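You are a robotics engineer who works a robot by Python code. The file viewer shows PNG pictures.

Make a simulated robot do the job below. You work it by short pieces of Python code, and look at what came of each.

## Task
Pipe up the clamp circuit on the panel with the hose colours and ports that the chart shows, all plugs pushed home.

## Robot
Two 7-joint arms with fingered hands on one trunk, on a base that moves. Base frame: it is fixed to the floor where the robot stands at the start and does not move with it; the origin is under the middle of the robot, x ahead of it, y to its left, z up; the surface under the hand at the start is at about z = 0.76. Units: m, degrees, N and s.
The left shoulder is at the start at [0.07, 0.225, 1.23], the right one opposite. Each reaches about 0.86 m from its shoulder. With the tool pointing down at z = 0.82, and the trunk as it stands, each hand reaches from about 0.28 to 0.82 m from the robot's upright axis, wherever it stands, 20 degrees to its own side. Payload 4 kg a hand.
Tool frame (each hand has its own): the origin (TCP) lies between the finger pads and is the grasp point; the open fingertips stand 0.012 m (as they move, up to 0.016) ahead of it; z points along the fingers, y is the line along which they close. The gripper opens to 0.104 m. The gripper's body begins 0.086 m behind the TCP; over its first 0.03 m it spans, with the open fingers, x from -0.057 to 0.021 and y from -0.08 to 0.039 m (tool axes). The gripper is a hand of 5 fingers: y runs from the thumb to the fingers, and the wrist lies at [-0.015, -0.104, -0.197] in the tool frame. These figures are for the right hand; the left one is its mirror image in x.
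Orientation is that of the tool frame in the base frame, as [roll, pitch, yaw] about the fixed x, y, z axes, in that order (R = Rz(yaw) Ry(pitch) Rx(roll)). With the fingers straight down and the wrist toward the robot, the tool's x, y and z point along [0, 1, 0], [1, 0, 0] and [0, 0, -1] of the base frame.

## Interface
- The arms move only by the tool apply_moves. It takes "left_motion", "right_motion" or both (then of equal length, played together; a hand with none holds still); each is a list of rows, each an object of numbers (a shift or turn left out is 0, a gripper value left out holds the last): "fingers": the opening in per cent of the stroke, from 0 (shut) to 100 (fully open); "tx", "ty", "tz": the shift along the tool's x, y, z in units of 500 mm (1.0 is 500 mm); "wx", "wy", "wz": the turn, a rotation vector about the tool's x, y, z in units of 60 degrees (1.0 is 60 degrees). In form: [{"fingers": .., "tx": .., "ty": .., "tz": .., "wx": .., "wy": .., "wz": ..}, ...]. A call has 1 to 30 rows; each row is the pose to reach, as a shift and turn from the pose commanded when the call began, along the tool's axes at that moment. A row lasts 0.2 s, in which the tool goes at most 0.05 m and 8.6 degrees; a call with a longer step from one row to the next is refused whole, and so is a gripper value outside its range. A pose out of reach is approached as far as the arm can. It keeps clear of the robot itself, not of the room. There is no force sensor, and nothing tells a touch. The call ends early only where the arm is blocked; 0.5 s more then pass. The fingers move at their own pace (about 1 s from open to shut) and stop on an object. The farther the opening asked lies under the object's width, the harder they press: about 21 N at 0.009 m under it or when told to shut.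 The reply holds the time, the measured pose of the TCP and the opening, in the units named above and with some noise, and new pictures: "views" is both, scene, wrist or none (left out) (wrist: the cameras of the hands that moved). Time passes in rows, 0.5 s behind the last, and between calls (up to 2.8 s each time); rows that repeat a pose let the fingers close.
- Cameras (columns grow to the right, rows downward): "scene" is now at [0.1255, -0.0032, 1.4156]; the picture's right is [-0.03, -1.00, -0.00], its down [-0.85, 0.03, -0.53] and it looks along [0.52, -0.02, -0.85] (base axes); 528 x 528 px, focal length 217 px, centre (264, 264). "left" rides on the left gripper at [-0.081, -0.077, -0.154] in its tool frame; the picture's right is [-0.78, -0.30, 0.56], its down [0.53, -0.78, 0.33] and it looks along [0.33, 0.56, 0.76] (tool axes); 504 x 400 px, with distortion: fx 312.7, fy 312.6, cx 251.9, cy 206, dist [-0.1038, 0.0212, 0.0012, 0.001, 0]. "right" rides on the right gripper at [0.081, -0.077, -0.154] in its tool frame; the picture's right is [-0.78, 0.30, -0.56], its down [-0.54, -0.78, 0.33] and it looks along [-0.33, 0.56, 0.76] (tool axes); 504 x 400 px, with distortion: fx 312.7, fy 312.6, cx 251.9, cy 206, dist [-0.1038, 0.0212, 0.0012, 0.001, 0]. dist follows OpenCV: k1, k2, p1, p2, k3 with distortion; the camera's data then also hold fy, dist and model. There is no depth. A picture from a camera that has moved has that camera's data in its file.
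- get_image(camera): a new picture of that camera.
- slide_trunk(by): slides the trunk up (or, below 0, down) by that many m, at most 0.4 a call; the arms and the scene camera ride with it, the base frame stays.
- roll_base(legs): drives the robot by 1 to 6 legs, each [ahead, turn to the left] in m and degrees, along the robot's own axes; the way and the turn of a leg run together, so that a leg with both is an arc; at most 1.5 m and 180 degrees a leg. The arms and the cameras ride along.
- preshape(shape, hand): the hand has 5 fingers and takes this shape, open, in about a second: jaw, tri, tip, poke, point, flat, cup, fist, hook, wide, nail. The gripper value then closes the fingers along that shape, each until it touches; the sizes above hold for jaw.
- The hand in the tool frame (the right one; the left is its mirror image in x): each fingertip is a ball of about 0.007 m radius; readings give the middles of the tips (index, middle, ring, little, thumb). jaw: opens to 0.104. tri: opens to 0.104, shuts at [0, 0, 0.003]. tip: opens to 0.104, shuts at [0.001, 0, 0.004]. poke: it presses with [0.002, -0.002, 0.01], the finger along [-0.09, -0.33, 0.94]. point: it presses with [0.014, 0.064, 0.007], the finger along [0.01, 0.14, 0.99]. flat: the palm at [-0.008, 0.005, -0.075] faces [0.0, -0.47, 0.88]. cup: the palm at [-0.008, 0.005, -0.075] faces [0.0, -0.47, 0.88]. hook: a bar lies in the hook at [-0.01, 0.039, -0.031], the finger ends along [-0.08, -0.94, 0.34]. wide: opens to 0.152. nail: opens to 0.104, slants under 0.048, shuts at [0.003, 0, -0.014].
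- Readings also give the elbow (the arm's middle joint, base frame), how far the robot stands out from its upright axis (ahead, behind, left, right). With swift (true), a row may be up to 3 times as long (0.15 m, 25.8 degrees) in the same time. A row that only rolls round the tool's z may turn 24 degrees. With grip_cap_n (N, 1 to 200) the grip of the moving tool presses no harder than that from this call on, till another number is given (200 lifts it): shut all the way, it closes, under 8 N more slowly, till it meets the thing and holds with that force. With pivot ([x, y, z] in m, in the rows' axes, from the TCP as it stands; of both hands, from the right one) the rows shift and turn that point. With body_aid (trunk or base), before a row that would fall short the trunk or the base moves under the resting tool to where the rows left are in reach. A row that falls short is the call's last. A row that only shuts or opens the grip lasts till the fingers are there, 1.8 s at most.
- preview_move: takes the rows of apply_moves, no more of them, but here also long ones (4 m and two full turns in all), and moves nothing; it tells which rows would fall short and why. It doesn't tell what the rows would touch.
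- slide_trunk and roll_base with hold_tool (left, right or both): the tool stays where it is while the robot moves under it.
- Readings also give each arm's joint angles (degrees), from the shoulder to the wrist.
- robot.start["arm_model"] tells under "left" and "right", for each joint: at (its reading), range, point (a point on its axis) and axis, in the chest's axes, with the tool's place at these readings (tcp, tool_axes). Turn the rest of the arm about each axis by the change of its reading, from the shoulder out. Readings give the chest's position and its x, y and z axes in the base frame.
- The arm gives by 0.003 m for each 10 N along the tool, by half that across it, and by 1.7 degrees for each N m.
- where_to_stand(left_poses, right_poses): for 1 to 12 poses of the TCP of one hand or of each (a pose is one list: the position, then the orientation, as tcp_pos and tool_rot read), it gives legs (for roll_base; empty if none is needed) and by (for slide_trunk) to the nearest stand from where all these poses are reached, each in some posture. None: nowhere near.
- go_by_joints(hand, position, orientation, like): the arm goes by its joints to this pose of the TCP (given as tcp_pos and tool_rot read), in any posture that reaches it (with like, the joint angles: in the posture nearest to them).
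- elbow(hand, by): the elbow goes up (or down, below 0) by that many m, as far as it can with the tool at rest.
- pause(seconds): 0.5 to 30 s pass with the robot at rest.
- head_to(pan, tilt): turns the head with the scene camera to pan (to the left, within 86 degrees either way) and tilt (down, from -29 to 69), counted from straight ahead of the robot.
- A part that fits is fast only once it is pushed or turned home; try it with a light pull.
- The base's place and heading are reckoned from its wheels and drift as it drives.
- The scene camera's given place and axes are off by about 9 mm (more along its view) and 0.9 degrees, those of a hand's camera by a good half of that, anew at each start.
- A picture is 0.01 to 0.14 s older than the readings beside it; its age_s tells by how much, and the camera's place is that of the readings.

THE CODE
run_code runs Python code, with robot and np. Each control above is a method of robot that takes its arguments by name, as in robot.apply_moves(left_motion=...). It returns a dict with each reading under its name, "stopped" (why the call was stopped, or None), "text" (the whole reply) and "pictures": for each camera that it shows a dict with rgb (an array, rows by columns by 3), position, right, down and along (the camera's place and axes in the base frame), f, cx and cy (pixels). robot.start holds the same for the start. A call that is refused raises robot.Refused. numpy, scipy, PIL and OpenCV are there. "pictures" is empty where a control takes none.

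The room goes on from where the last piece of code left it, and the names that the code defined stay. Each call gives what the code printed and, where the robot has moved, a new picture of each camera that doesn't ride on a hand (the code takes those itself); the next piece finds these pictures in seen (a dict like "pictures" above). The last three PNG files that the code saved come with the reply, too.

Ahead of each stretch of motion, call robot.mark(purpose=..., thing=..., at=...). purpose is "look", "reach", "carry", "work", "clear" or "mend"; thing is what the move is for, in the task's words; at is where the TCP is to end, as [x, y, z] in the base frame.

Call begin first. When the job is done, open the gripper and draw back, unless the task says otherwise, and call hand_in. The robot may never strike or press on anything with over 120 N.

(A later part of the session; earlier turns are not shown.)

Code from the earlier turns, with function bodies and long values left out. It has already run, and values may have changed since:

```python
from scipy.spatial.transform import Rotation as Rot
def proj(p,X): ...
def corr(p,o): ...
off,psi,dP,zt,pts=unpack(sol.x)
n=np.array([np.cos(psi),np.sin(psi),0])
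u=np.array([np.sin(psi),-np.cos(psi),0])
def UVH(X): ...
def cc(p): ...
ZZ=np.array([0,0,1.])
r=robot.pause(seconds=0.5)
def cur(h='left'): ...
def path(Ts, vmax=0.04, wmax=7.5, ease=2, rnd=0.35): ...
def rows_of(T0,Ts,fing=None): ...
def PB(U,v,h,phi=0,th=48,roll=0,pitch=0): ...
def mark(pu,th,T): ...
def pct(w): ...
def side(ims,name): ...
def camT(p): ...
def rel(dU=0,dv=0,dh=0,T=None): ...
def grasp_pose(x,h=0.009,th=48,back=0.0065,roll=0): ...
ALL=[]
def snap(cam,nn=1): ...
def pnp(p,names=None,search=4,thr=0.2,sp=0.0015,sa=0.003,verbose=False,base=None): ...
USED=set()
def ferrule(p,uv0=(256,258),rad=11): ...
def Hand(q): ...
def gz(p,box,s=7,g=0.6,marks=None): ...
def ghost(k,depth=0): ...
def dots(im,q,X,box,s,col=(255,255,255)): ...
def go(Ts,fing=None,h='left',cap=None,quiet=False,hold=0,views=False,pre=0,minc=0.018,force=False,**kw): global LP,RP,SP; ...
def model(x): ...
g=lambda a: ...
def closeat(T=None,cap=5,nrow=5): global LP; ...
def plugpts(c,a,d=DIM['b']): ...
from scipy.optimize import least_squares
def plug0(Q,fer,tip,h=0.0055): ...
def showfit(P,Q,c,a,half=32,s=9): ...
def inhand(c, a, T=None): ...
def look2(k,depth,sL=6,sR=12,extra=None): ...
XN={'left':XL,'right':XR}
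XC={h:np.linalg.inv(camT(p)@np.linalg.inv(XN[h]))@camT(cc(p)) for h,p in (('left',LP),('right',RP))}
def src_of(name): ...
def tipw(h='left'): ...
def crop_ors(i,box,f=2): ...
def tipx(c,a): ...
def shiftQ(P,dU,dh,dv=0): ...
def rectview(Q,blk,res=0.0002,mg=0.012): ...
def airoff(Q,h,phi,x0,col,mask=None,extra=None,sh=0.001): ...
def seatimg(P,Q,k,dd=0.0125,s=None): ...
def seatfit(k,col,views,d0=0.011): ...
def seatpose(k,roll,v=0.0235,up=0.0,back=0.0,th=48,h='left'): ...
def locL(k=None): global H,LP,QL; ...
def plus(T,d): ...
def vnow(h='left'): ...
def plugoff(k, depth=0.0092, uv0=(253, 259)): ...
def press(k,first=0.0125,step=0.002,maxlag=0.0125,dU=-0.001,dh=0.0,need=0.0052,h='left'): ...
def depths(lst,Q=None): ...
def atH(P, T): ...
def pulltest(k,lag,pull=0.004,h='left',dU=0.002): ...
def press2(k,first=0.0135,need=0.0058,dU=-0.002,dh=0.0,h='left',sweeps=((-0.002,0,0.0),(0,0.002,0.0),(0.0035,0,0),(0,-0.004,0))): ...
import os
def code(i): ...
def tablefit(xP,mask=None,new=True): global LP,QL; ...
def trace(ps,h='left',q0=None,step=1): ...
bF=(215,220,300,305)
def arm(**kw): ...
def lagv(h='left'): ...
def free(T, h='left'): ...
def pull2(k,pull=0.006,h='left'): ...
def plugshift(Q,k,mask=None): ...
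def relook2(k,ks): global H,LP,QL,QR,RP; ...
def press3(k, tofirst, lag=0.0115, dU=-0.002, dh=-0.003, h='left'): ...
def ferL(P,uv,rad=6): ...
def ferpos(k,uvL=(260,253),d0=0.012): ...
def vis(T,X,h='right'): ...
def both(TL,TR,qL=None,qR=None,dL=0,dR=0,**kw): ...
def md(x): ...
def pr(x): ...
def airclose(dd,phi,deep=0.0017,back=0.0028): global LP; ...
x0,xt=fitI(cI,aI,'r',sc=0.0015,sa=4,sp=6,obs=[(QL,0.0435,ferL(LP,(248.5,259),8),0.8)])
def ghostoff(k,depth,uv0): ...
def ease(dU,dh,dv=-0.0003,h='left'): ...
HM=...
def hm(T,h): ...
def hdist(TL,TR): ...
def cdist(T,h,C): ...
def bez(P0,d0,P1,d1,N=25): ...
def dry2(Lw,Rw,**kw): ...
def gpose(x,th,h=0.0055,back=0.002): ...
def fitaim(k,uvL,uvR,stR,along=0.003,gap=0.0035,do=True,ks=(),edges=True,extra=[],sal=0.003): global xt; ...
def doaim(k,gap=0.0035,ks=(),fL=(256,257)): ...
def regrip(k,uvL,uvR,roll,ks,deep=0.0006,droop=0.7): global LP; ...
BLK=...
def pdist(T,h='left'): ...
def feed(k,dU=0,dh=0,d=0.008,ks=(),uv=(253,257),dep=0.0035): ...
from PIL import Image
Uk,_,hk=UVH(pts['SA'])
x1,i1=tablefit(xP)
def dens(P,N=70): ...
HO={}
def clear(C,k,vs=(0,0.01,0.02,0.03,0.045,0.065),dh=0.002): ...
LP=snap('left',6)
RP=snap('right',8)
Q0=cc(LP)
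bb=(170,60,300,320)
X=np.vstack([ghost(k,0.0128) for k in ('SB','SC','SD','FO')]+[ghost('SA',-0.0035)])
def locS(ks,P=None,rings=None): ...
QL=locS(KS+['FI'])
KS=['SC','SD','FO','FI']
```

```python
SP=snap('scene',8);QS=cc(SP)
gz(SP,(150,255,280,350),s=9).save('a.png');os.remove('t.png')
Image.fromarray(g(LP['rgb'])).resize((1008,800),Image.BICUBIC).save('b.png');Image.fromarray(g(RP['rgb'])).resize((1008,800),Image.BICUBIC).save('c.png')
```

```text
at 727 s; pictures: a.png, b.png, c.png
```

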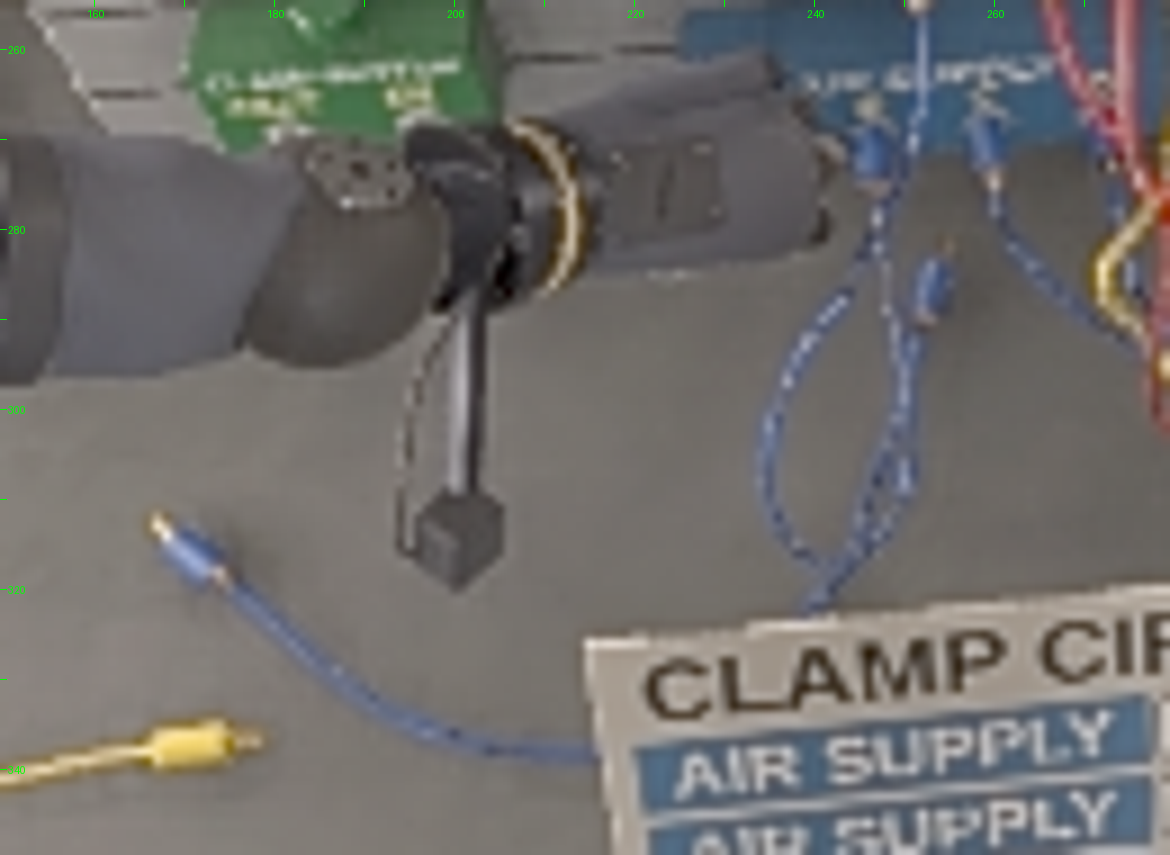

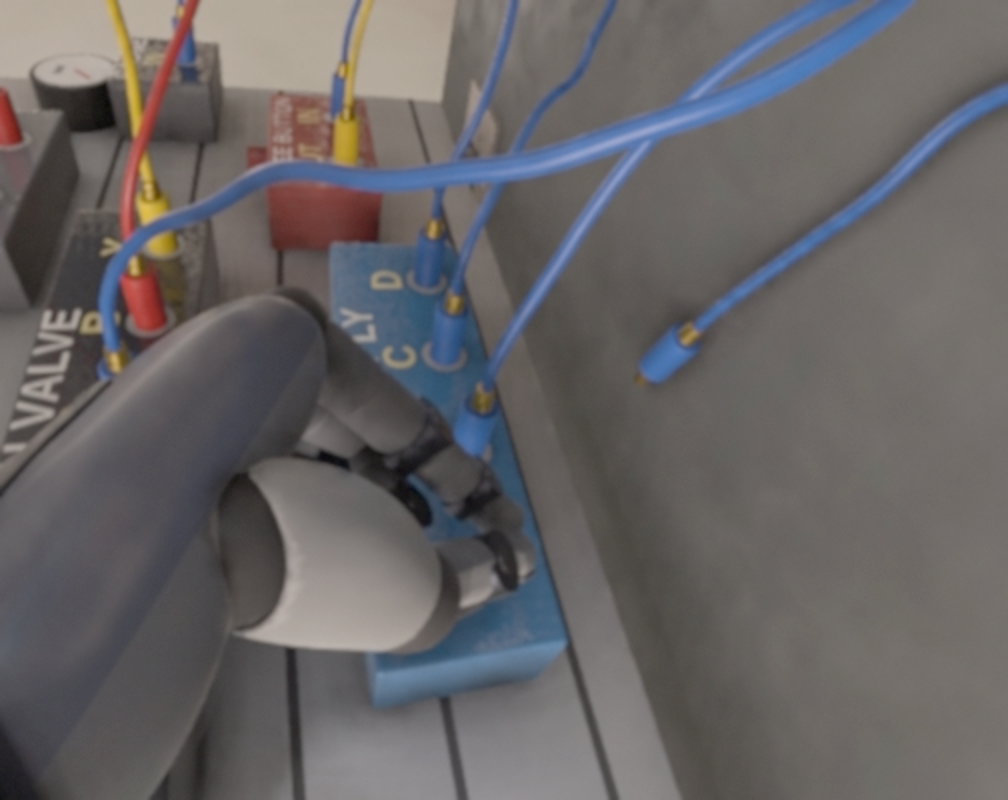

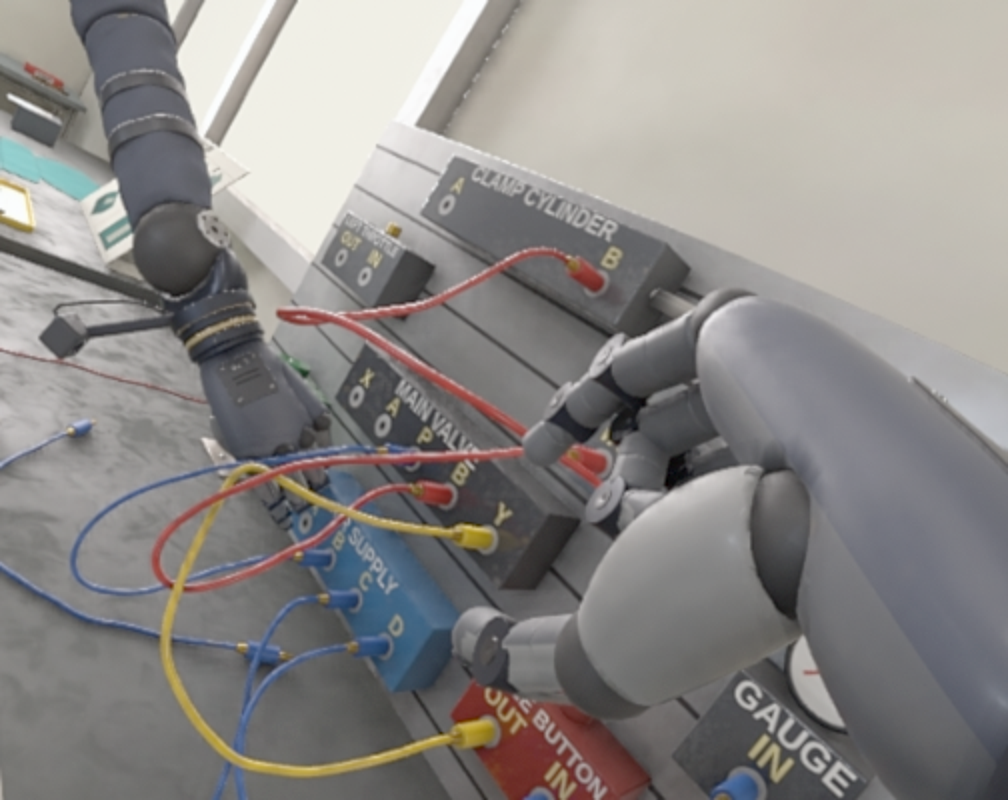

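```python
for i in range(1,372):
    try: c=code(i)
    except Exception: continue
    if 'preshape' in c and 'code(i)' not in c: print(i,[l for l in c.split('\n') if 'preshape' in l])
QR=pnp(RP);QL=locS(KS)
print('X',plug0(QS,(252.3,290),(255,281.3)),plug0(QL,(343.5,166.5),(319,190)),plug0(QR,(122.5,324),(144.5,329)))
print('Y',plug0(QS,(174,318.5),(166.3,311.8)),plug0(QR,(34.5,216.5),(47,212)))
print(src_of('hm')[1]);print(np.round(HM[0]*1000) if isinstance(HM,(list,tuple)) else type(HM))
```

```text
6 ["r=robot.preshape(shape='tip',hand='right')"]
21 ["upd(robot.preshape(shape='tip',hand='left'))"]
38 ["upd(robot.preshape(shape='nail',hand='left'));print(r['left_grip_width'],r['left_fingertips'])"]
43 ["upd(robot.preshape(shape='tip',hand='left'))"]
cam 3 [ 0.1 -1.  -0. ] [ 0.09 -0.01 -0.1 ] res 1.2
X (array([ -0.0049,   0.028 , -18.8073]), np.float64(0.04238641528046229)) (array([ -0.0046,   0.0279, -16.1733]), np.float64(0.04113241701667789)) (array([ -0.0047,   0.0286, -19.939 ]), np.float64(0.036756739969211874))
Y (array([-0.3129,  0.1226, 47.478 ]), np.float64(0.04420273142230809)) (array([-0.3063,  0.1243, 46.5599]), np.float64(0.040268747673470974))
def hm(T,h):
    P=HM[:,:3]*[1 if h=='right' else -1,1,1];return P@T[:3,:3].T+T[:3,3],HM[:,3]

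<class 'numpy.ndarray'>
at 727 s; pictures: none, as the robot has not moved
```

```python
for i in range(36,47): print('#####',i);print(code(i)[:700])
print(np.round(HM*1000).astype(int).tolist())
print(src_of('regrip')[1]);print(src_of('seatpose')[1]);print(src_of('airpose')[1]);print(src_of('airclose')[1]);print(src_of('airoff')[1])
```

```text
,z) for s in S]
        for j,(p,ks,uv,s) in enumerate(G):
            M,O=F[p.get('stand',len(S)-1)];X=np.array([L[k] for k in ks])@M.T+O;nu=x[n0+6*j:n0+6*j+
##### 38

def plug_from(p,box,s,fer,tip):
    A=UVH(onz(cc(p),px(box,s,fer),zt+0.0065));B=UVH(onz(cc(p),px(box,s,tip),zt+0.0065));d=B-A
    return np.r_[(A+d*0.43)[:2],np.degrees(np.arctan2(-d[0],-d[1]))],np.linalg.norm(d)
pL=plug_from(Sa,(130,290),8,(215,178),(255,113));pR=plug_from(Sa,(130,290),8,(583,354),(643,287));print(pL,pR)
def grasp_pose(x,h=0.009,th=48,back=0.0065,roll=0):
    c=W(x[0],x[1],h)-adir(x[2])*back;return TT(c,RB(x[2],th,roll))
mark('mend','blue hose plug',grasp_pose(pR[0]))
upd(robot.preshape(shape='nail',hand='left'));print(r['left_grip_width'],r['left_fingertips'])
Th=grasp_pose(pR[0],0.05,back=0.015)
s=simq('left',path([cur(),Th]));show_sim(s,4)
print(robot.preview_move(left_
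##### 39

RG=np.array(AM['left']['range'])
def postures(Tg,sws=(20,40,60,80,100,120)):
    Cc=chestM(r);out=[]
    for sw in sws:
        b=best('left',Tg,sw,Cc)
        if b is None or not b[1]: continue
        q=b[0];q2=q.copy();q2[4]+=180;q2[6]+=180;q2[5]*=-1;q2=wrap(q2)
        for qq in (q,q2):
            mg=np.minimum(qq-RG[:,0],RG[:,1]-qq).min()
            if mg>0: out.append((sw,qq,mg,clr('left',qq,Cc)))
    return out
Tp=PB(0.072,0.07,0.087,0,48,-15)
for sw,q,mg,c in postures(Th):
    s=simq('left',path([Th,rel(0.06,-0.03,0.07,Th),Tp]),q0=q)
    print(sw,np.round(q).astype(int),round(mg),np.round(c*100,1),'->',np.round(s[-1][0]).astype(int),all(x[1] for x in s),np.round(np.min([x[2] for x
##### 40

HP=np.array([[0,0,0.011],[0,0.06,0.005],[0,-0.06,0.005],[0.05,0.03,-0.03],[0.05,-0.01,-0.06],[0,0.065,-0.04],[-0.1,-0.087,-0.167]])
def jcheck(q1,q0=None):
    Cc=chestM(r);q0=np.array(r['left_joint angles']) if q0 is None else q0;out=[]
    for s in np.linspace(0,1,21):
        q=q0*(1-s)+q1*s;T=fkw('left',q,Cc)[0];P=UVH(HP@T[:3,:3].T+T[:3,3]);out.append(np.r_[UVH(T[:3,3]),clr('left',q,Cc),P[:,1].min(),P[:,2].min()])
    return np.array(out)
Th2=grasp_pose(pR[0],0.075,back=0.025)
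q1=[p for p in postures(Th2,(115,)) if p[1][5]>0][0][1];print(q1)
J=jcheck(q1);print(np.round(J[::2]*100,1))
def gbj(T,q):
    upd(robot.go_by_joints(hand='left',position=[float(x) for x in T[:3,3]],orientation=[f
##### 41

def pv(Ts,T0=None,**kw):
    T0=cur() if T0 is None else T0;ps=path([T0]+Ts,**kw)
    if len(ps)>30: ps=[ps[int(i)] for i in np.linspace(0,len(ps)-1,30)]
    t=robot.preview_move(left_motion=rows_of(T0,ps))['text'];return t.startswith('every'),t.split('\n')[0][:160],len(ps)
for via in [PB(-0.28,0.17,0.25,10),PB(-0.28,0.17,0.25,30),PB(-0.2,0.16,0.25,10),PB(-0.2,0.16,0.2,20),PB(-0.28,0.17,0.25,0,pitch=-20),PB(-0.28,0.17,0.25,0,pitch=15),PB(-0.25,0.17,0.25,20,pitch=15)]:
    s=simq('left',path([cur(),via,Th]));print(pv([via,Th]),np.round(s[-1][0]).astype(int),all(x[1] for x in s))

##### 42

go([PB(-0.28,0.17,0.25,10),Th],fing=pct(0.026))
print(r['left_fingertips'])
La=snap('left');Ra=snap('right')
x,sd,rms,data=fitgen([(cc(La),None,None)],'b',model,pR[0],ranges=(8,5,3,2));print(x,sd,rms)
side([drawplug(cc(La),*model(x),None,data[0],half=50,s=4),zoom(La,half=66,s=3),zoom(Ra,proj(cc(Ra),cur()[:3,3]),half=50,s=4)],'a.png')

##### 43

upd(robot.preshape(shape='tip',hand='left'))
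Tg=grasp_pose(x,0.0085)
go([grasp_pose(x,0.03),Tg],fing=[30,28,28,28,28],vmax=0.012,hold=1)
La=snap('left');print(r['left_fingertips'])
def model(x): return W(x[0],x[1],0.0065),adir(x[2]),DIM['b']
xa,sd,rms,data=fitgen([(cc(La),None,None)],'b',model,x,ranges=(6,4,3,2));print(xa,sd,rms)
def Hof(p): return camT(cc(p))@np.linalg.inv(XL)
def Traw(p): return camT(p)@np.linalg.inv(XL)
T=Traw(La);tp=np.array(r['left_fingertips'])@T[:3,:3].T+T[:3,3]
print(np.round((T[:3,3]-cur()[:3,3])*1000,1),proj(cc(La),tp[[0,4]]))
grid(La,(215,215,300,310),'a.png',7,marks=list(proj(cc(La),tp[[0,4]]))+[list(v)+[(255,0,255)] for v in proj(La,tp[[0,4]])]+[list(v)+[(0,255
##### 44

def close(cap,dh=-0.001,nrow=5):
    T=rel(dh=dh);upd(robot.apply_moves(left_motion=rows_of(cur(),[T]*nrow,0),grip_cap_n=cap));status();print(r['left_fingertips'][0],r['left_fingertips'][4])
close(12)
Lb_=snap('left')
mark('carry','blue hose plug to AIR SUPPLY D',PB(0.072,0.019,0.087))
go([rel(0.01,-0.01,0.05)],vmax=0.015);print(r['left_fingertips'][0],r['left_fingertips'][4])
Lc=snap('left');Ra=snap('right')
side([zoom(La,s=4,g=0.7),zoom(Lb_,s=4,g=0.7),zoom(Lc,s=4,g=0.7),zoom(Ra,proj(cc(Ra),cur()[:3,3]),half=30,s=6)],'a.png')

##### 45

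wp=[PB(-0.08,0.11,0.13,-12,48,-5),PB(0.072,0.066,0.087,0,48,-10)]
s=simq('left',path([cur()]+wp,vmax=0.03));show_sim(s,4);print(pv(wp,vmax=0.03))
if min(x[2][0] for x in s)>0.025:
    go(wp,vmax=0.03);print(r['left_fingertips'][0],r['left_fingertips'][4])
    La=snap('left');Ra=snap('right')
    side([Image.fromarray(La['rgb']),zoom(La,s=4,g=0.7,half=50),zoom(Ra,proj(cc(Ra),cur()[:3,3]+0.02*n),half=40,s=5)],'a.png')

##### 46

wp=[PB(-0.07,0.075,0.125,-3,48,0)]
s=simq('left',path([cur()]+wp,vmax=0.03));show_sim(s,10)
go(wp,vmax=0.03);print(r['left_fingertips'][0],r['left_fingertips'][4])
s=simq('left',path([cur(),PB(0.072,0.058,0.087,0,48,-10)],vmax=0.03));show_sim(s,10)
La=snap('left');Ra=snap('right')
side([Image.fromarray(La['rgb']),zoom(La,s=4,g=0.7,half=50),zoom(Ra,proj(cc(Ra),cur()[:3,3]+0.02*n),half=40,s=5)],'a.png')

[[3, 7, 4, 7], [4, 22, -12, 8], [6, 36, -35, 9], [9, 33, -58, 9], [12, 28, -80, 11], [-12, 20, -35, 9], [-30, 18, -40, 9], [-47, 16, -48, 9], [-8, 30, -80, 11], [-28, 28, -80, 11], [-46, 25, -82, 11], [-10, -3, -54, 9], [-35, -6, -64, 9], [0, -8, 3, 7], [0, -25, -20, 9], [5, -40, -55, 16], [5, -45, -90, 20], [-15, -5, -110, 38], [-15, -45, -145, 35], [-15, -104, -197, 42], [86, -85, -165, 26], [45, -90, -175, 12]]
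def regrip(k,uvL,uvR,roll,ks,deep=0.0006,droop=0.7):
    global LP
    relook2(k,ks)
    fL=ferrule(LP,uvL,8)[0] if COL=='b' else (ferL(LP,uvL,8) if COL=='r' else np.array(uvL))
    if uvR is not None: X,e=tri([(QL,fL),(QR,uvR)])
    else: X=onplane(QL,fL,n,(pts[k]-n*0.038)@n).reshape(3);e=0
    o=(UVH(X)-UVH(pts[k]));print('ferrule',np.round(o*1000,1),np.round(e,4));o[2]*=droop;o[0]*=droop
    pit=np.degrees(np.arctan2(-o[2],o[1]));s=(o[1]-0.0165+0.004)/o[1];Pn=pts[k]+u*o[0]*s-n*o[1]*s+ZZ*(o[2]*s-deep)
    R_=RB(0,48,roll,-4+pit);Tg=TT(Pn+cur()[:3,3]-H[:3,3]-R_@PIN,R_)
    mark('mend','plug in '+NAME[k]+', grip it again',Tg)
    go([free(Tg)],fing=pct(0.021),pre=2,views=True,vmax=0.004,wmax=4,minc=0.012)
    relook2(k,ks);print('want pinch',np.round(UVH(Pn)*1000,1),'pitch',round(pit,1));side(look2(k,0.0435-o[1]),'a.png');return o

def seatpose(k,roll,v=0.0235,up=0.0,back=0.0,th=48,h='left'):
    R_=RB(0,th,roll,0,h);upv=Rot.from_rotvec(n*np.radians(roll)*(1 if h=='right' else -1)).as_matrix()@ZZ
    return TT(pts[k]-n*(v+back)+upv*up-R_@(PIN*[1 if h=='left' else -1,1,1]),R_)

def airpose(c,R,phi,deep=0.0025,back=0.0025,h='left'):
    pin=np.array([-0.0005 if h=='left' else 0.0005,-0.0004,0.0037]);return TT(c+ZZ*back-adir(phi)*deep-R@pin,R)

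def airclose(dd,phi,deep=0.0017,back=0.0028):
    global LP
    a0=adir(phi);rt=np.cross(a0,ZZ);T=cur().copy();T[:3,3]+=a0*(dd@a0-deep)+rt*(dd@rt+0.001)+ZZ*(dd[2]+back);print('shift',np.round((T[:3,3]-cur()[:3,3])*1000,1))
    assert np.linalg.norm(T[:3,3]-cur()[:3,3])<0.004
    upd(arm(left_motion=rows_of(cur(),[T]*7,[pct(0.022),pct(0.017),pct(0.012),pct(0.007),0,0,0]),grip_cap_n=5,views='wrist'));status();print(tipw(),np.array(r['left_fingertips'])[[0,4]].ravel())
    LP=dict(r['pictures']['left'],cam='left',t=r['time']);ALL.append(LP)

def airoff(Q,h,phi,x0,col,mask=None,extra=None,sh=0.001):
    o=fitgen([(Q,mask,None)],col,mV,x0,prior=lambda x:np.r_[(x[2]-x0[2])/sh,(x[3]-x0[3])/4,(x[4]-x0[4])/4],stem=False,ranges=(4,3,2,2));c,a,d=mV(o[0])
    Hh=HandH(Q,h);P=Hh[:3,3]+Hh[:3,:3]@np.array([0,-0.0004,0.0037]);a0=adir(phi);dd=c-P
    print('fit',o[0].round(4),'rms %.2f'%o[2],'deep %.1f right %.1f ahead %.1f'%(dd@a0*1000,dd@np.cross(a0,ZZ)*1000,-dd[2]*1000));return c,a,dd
at 727 s; pictures: none, as the robot has not moved
```

```python
xP=np.array([-0.0047,0.0282,-18.])
PLX=np.vstack([pts[k]-n*v for k in USED for v in (0.005,0.015,0.025,0.031)])
def plugdist(T): return round((cdist(T,'left',PLX)-0.006)*1000)
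Tg=grasp_pose(xP,h=0.006,back=0.006,roll=0);print(pdist(Tg),plugdist(Tg),cdist(Tg,'left',HO['MP']))
for off in [(-0.02,0.02,0.02),(-0.03,0.015,0.02),(-0.015,0.015,0.015),(0,0.02,0.03),(-0.01,0.025,0.025)]:
    Th=rel(*off,Tg);print(off,pdist(Th),plugdist(Th),round(cdist(Th,'left',HO['MP']),3))
A,ra=hm(Tg,'left');print(np.c_[np.round(UVH(A)*1000),ra*1000].astype(int).tolist());print(BLK)
Th=rel(-0.015,0.018,0.022,Tg)
way=[rel(-0.004,0.016,-0.004),PB(-0.075,0.058,0.045,-8,48,2),Th]
ps=path([cur()]+way+[Tg],vmax=0.02);s=trace(ps);print([(pdist(T)[1],plugdist(T)) for T in ps])
```

```text
('S', 34) 9 -0.014004397358506275
(-0.02, 0.02, 0.02) ('S', 54) 19 -0.024
(-0.03, 0.015, 0.02) ('S', 49) 13 -0.019
(-0.015, 0.015, 0.015) ('S', 49) 17 -0.016
(0, 0.02, 0.03) ('S', 54) 24 -0.021
(-0.01, 0.025, 0.025) ('S', 59) 29 -0.025
[[0, 35, 1, 7], [11, 52, 11, 8], [18, 74, 25, 9], [10, 91, 38, 9], [-1, 107, 51, 11], [7, 57, 38, 9], [8, 49, 55, 9], [7, 43, 73, 9], [5, 95, 65, 11], [7, 81, 80, 11], [8, 70, 95, 11], [-20, 65, 50, 9], [-20, 55, 75, 9], [-13, 29, 4, 7], [-35, 40, 19, 9], [-58, 64, 39, 16], [-71, 87, 63, 20], [-33, 101, 91, 38], [-80, 113, 114, 35], [-148, 131, 149, 42], [-143, 179, 52, 26], [-142, 158, 90, 12]]
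{'S': (-0.1, 0.1, 0.07, 0.129), 'K': (-0.284, -0.177, 0.1, 0.175), 'M': (-0.125, 0.125, 0.184, 0.245), 'L': (-0.26, -0.14, 0.269, 0.345), 'R': (0.102, 0.222, 0.269, 0.345), 'C': (-0.15, 0.09, 0.355, 0.425)}
0 [-74  32  90] True [  59   50 -103   94  -25  -14   46] [10.9  5.8] 103
1 [-76  42  81] True [  55   50 -101   94  -29  -14   46] [11.1  6.8] 101
2 [-75  51  63] True [ 49  50 -95  92 -37 -12  46] [11.9  7.9] 98
3 [-68  56  46] True [ 43  48 -89  88 -45  -8  46] [12.3  8.3] 94
4 [-50  55  37] True [ 42  45 -88  85 -48  -5  45] [12.3  8. ] 92
5 [-32  52  30] True [ 42  42 -87  81 -49  -1  44] [12.2  7.3] 90
6 [-17  45  19] True [ 41  38 -84  76 -51   3  43] [12.2  6.4] 86
7 [-10  38  11] True [ 39  35 -80  72 -52   6  41] [12.2  5.7] 82
8 [-7 34  6] True [ 38  34 -78  70 -52   7  40] [12.2  5.3] 81
[(23, 19), (33, 24), (42, 34), (52, 32), (53, 23), (51, 17), (45, 16), (38, 12), (34, 9)]
at 727 s; pictures: none, as the robot has not moved
```

```python
Th=rel(-0.008,0.014,0.024,Tg)
way=[rel(-0.004,0.018,-0.006),PB(-0.068,0.058,0.048,-8,48,2),Th]
ps=path([cur()]+way+[Tg],vmax=0.02);print(robot.preview_move(left_motion=rows_of(cur(),ps))['text'][:300])
mark('mend','fallen blue plug, take it again',Tg)
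go([free(T) for T in way],fing=pct(0.022),views=True,cap=5,vmax=0.02,wmax=5)
x1,i1=tablefit(xP)
side([i1,Image.fromarray(g(LP['rgb'])).resize((756,600))],'a.png')
```

```text
every row is in reach
left fingertips at the last pose, as now bent (base frame): [[0.547, -0.371, 0.764], [0.524, -0.349, 0.807], [0.529, -0.348, 0.825], [0.532, -0.349, 0.837], [0.553, -0.362, 0.766]]
t 728.7 left UVH [-13.9  48.4  31.8] q [ 44  39 -88  79 -49   1  44] sw 89 clr [11.9  6.7] grip 0.0201 hs 0.539 
   err [0.4 0.7 1.1] tips [ -0.3  17.8   3.9  -0.6 -18.8   3.1]
Traceback (most recent call last):
  File "code377", line 6, in <module>
    x1,i1=tablefit(xP)
          ~~~~~~~~^^^^
  File "code237", line 5, in tablefit
    QL=cc(LP)
  File "code9", line 7, in cc
    def cc(p): return corr(p,off[p['cam']])
                             ~~~^^^^^^^^^^
TypeError: tuple indices must be integers or slices, not str
at 729 s; pictures: scene
```

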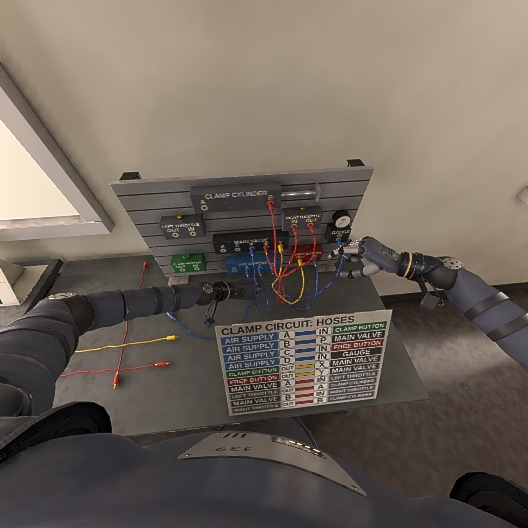

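```python
import re
def _o(D): return np.r_[D[:3,3],Rot.from_matrix(D[:3,:3]).as_rotvec()]
off={h_:_o(np.linalg.inv(XN[h_])@XC[h_]) for h_ in ('left','right')}
off['scene']=_o(np.linalg.inv(camT(SP))@camT(QS))
for k,v in off.items(): print(k,np.round(v[:3]*1000,2),np.round(np.degrees(v[3:]),3))
# check against a picture corrected before the slip
for p in ALL[::-1]:
    if p['rgb'] is Q0['rgb']: print('check',np.abs(camT(cc(p))-camT(Q0)).max());break
OFF_BACKUP={k:v.copy() for k,v in off.items()}
x1,i1=tablefit(xP)
side([i1,Image.fromarray(g(LP['rgb'])).resize((756,600))],'a.png')
```

```text
left [ 2.43 -0.68  4.62] [-0.158  0.419  0.336]
right [-5.66  0.62  1.53] [ 0.14   0.073 -0.509]
scene [ 8.39  0.17 -6.66] [-1.561 -0.318  0.271]
check 2.3592239273284576e-16
fit [ -0.0012   0.0226 -17.4794] sd [0.0001 0.0003 0.7561] rms 0.27 inhand [ 26.1   4.8 -24.2]
at 729 s; pictures: a.png
```

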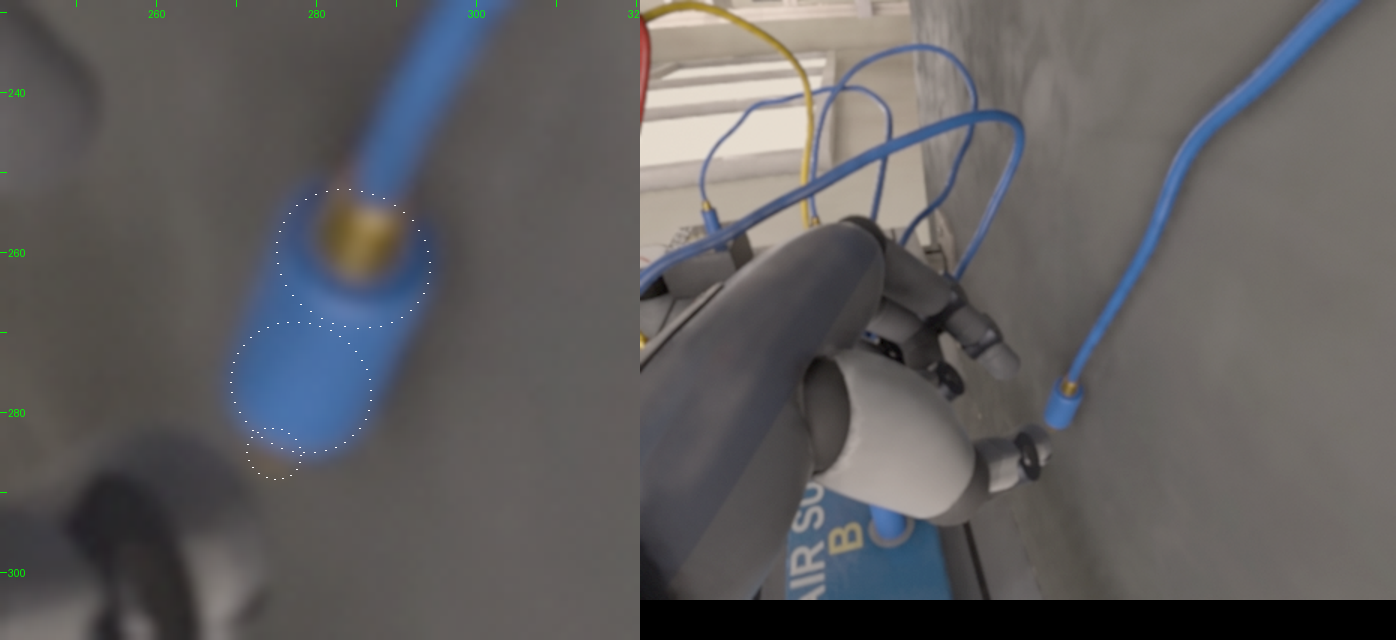

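```python
RP=snap('right',6);QR=pnp(RP);c,a,d=model(xP);c1,a1,_=model(x1)
bb=(105,295,165,345);side([dots(gz(RP,bb,s=12),QR,plugpts(c,a),bb,12),showfit(LP,QL,c,a,half=40,s=7)],'a.png');os.remove('t.png')
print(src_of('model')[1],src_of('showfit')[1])
```

```text
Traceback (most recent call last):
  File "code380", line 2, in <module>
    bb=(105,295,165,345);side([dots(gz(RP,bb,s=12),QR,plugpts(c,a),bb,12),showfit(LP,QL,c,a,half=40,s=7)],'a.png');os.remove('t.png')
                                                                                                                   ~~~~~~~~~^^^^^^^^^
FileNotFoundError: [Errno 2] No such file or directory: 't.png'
at 729 s; pictures: a.png
```

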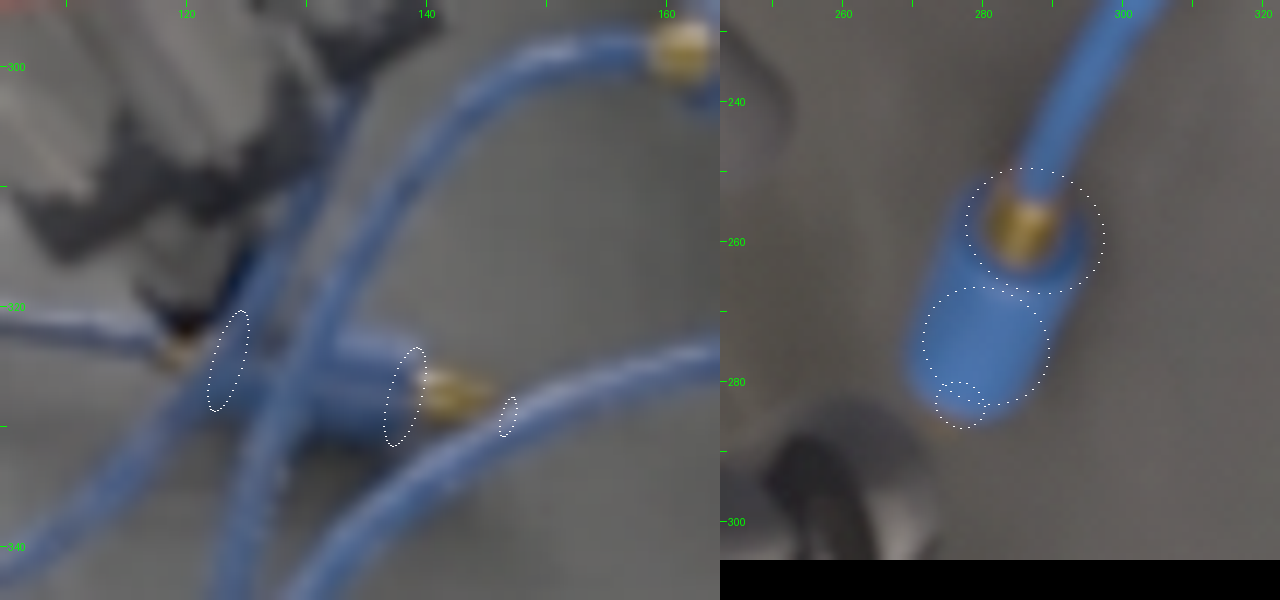

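```python
x1=np.array([-0.0056,0.0276,-17.5])
Tg=grasp_pose(x1,h=0.0058,back=0.0052)
go([free(rel(-0.001,0.003,0.012,Tg)),free(Tg)],views=True,vmax=0.012,minc=0.012)
LP=snap('left',3);QL=cc(LP);c,a,d=model(x1);print(inhand(c,a),ferrule(LP,(255,259),7),np.round(lagv()*1000,1))
RP=snap('right',6);QR=pnp(RP)
side([showfit(LP,QL,c,a,half=45,s=7),dots(gz(RP,bb,s=12),QR,plugpts(c,a),bb,12)],'a.png');os.remove('t.png')
```

```text
t 730.3 left UVH [-6.  33.1  9.2] q [ 39  34 -80  70 -51   6  39] sw 82 clr [11.9  5.3] grip 0.0206 hs 0.541 
   err [1.  0.7 2.2] tips [ -0.3  16.5   4.1  -0.6 -18.8   3.1]
[ 3.  -0.1 -1.5] (array([254.6331, 257.0531]), np.float64(77.54698751104766)) [-1.2 -0.6 -3.5]
at 730 s; pictures: scene, a.png
```

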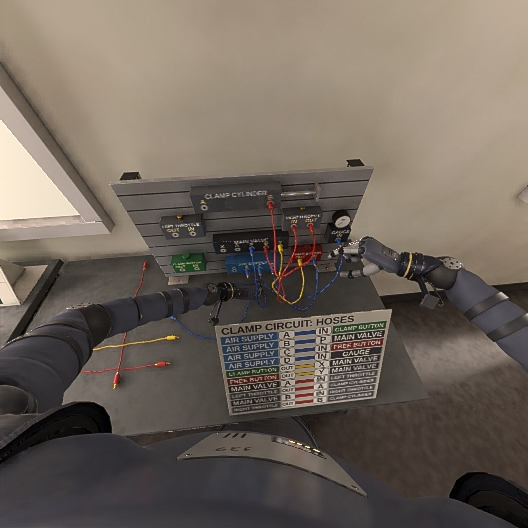

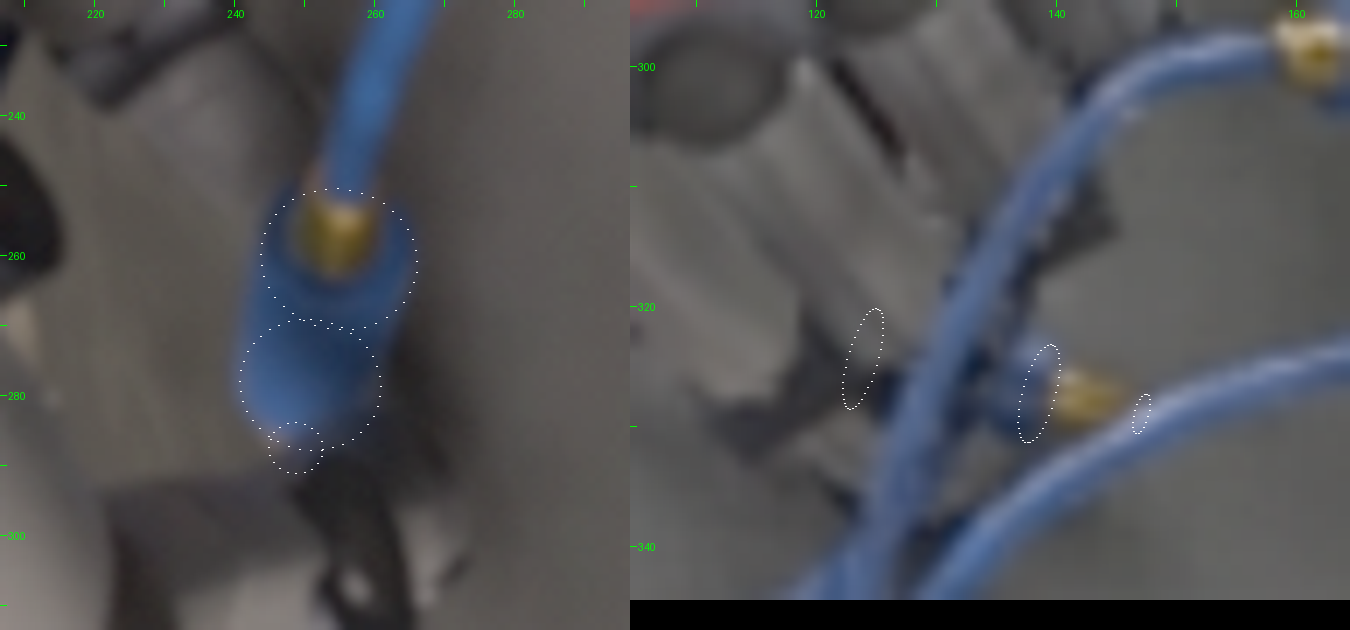

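```python
closeat(rel(0.0004,0,0.0006),cap=5,nrow=5);t_grip=r['time'];print(tipw(),np.round(lagv()*1000,1),ferrule(LP,(255,259),7))
gz(LP,bF,s=7).save('a.png');os.remove('t.png')
Tst=PB(Uk,0.049,hk+0.005,0,48,5,-3)
way=[rel(-0.003,0.006,0.014),PB(-0.04,0.052,0.05,-10,48,2),PB(-0.066,0.053,0.083,-2,48,4,-2),Tst]
ps=path([cur()]+way,vmax=0.02,wmax=5);s=trace(ps);print([(pdist(T)[1],plugdist(T)) for T in ps])
```

```text
t 731.8 left UVH [-5.2 32.9  9. ] q [ 40  34 -80  70 -50   6  40] sw 82 clr [11.9  5.3] grip 0.0062 hs 0.541 
tips [ -0.9   9.7   4.7  -0.4 -11.8   3.1]
21.5 [-1.6 -0.3 -2.7] (array([256.4803, 256.2035]), np.float64(81.2038672773734))
0 [-7 35 14] True [ 40  35 -81  72 -50   5  40] [11.9  5.6] 83
1 [-13  40  24] True [ 42  37 -85  76 -49   1  43] [11.8  6.1] 86
2 [-25  46  37] True [ 45  41 -90  81 -47  -4  46] [11.5  6.9] 91
3 [-38  50  49] True [ 47  44 -94  86 -44  -9  47] [11.1  7.6] 95
4 [-50  52  63] True [ 50  46 -97  90 -40 -14  47] [10.6  8.1] 97
5 [-61  52  77] True [  53   48 -100   94  -35  -17   47] [10.1  8.2] 99
6 [-69  50  87] True [  54   50 -101   96  -32  -19   47] [9.7 8.1] 100
7 [-72  49  92] True [  55   51 -101   97  -31  -20   47] [9.5 8. ] 101
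[(36, 7), (40, 14), (44, 16), (45, 19), (43, 26), (42, 23), (41, 26), (40, 27)]
at 732 s; pictures: scene, a.png
```

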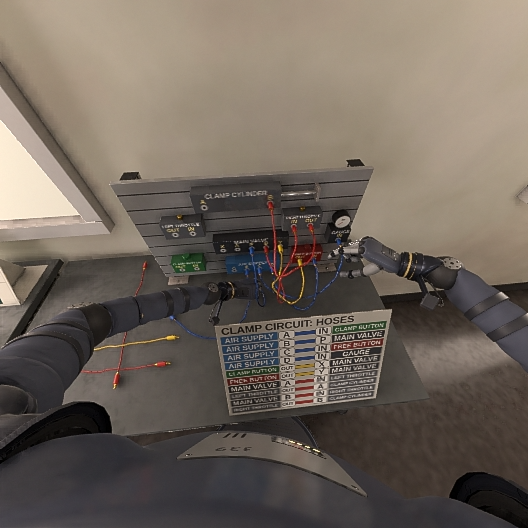

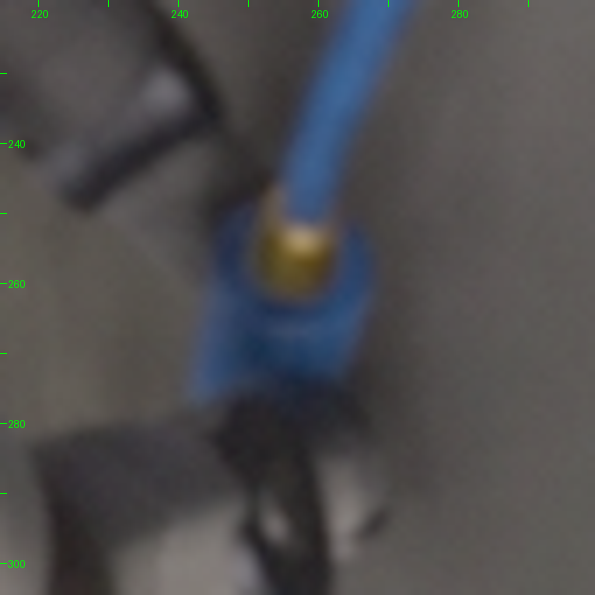

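```python
way[-1]=PB(Uk,0.046,hk+0.003,0,48,5,-3);way[-2]=PB(-0.064,0.052,0.08,-2,48,4,-2)
mark('carry','blue hose plug to AIR SUPPLY A',way[-1])
go([free(T) for T in way],views=True,vmax=0.02,wmax=5);print(tipw(),r['time']-t_grip)
relook2('SA',KS)
side(look2('SA',-0.014),'a.png');print(ferrule(LP,(258,256),8))
```

```text
t 733.9 left UVH [-72.2  44.5  90.9] q [  58   50 -104   97  -30  -20   49] sw 103 clr [9.6 7.5] grip 0.0024 hs 0.540 
   err [-1.5 -1.8 -1.4] tips [ -0.9   9.7   4.7   0.5 -13.5   4.6]
23.2 2.1000000000000227
cam 4 [ 0.  -0.2  0.2] [ 0.07 -0.02 -0.06] res 2.9
hand [-72.   45.4  91.3] pinch [-73.6  42.3  87.7] [] tipw 23.2 lag [-0.1  1.  -1.1]
(array([258.5874, 258.7314]), np.float64(81.3168912007247))
at 734 s; pictures: scene, a.png
```

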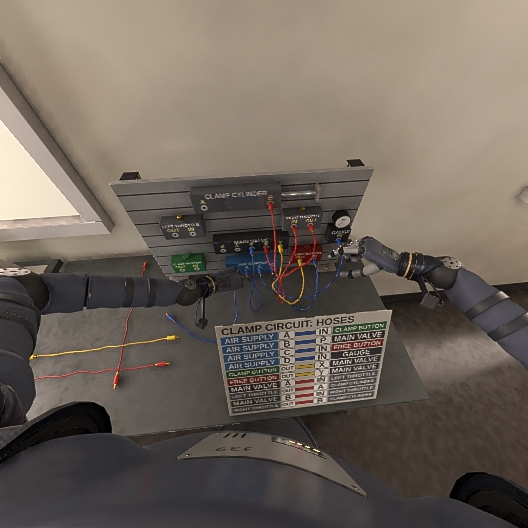

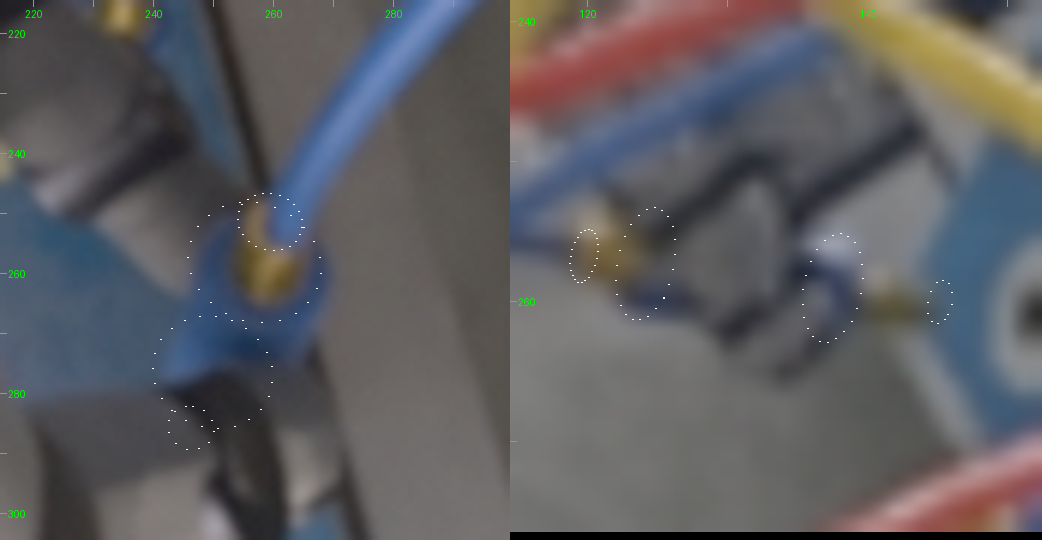

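```python
LP=snap('left',6);RP=snap('right',8);QR=pnp(RP);QL=locS(['SC','SD','FO']);H=Hand(QL)
fitaim('SA',(258.6,258.7),(121.6,256.5),(141.7,259.4),along=0.002,do=False,ks=KS)
bb=(170,60,300,320);X=np.vstack([ghost(k,0.0128) for k in ('SB','SC','SD','FO')])
dots(gz(LP,bb,s=4),QL,X,bb,4).save('a.png');os.remove('t.png')
```

```text
cam 3 [-0.4 -1.1  1.1] [-0.16  0.06 -0.06] res 1.9
points [-73.4  13.4  86.3] [-0.7 -0.9] [-0.  -0.6  0.4 -0.3  0.2  0.1 -1.  -0.4 -0.2  0.5  0.2]
edges  [-74.   13.3  85.6] [ 0.3 -1. ] [ 1.2 -1.1  0.3  0.4 -0.3  0.5 -1.2 -0.7 -0.2  0.1  0.2]
inhand [ 1.4 -0.8 -1.2] port [-72.3   0.   86.7]
at 734 s; pictures: b.png, a.png
```

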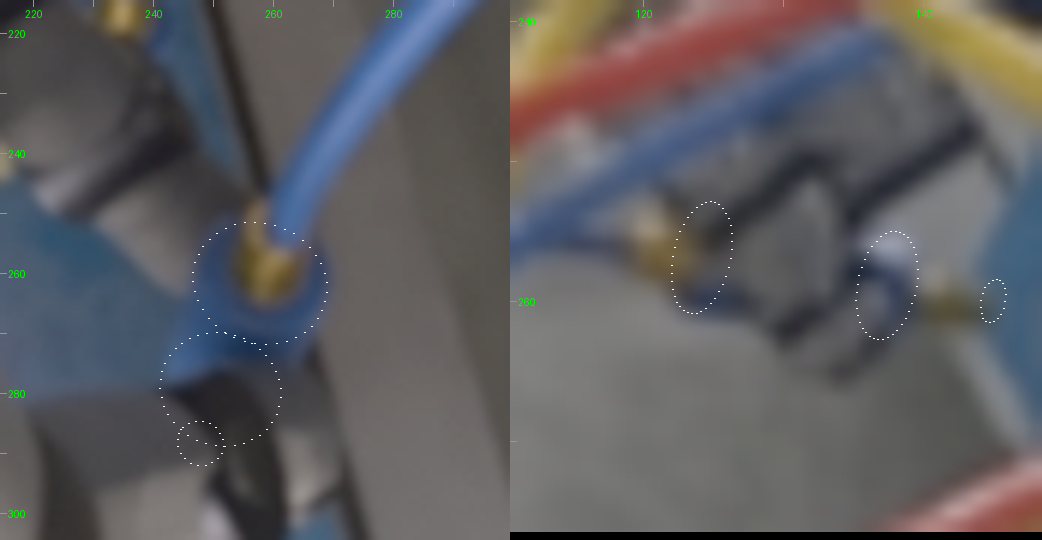

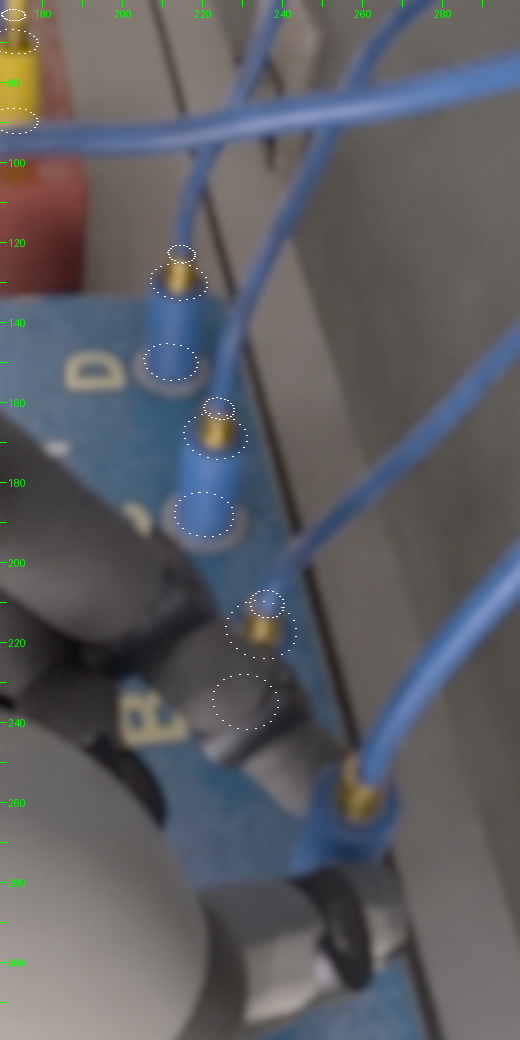

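```python
KS=['SC','SD'];xt[0]+=0.0005;xt[3:]=0
doaim('SA',ks=KS,fL=(258.6,258.7))
```

```text
t 735.0 left UVH [-71.4  34.2  91.8] q [  58   49 -104   95  -30  -19   49] sw 103 clr [10.2  6.5] grip 0.0024 hs 0.540 
   err [-0.  -0.5  0.2] tips [ -0.9   9.7   4.7   0.5 -13.5   4.6]
cam 2 [-0.1 -1.1 -0.1] [ 0.31 -0.04  0.01] res 0.1
hand [-70.   34.2  91. ] pinch [-71.7  31.1  87.4] [] tipw 23.2 lag [-0.   1.5 -1.3]
ferrule off dU -1.0 dh 0.2 at depth -3.5 [258.9 258.5]
3.2000000000000455
at 735 s; pictures: scene, a.png
```

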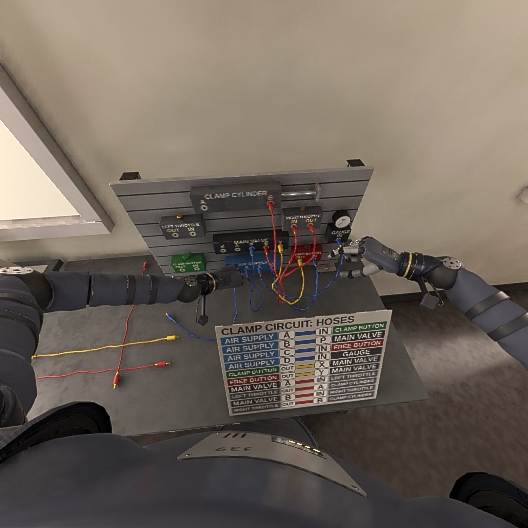

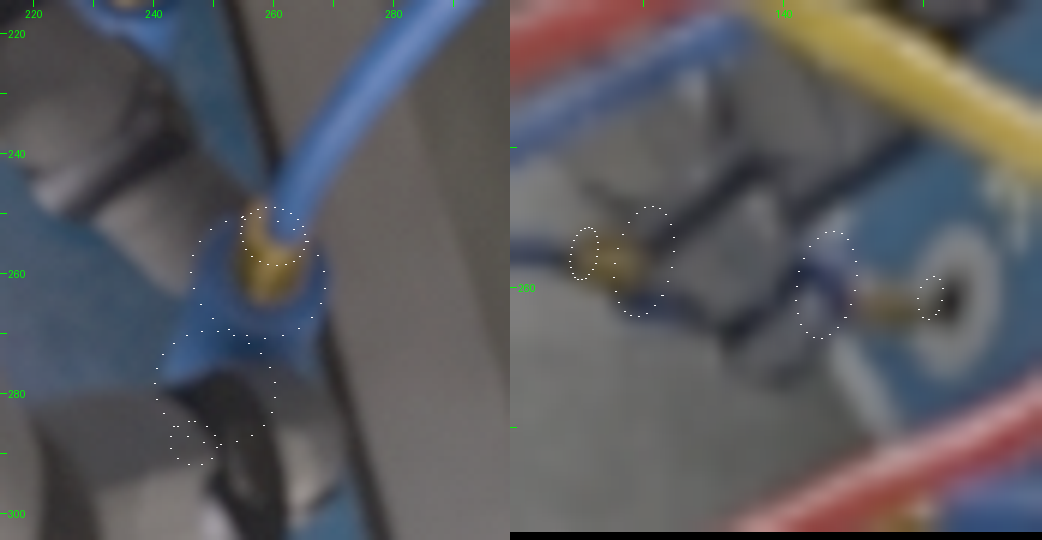

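```python
o=feed('SA',-0.0002,0.0003,ks=KS,uv=(258,258))
```

```text
t 736.4 left UVH [-71.1  28.   91.1] q [  59   49 -104   94  -30  -18   49] sw 103 clr [10.8  5.7] grip 0.0025 hs 0.540 
   err [ 0.5  1.8 -1. ] tips [ -1.4   9.3   5.2   0.5 -13.5   4.6]
cam 1 [ 0.4 -1.  -0.1] [0.27 0.1  0.03] res 0.1
hand [-70.9  27.7  92. ] pinch [-72.7  24.7  88. ] [] tipw 22.8 lag [-0.6 -0.3 -0.3]
ferrule off dU -1.5 dh 0.1 at depth 3.5 [260.5 258.2]
at 736 s; pictures: scene, a.png
```

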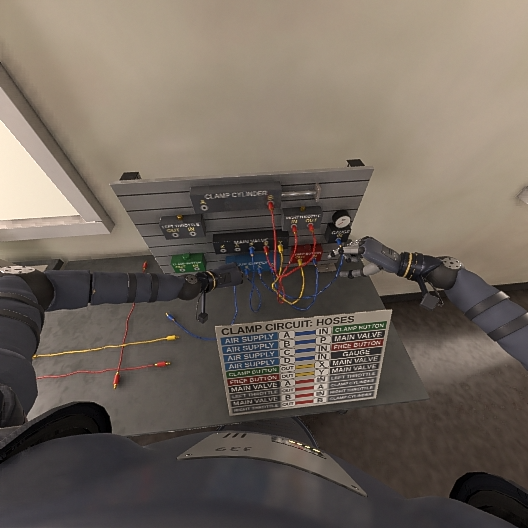

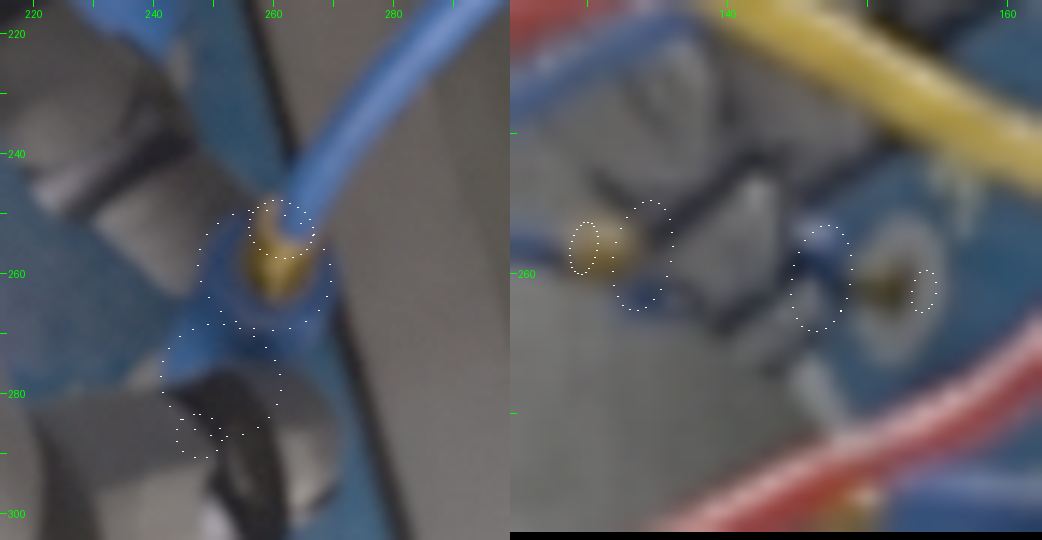

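```python
press3('SA',0.0062,lag=0.0115,dU=-0.0035,dh=-0.0008)
relook2('SA',KS);ghostoff('SA',0.0093,(256,257));ghostoff('SA',0.0128,(256,257));side(look2('SA',0.0128),'a.png')
```

```text
adv 12.7 lag [-3.4 -7.2 -2. ] at [-71.7  15.4  92. ] tips [ -1.4   9.3   5.2  -1.  -10.9   3. ]
no reference
hand [-71.7  13.9  93.6] pinch [-72.2  11.9  89.7] [] tipw 20.2 lag [-3.4 -7.2 -2. ]
ferrule off dU -4.8 dh 3.0 at depth 9.3 [262.3 254.9]
ferrule off dU -2.9 dh 1.7 at depth 12.8 [262.3 254.9]
at 738 s; pictures: scene, a.png
```

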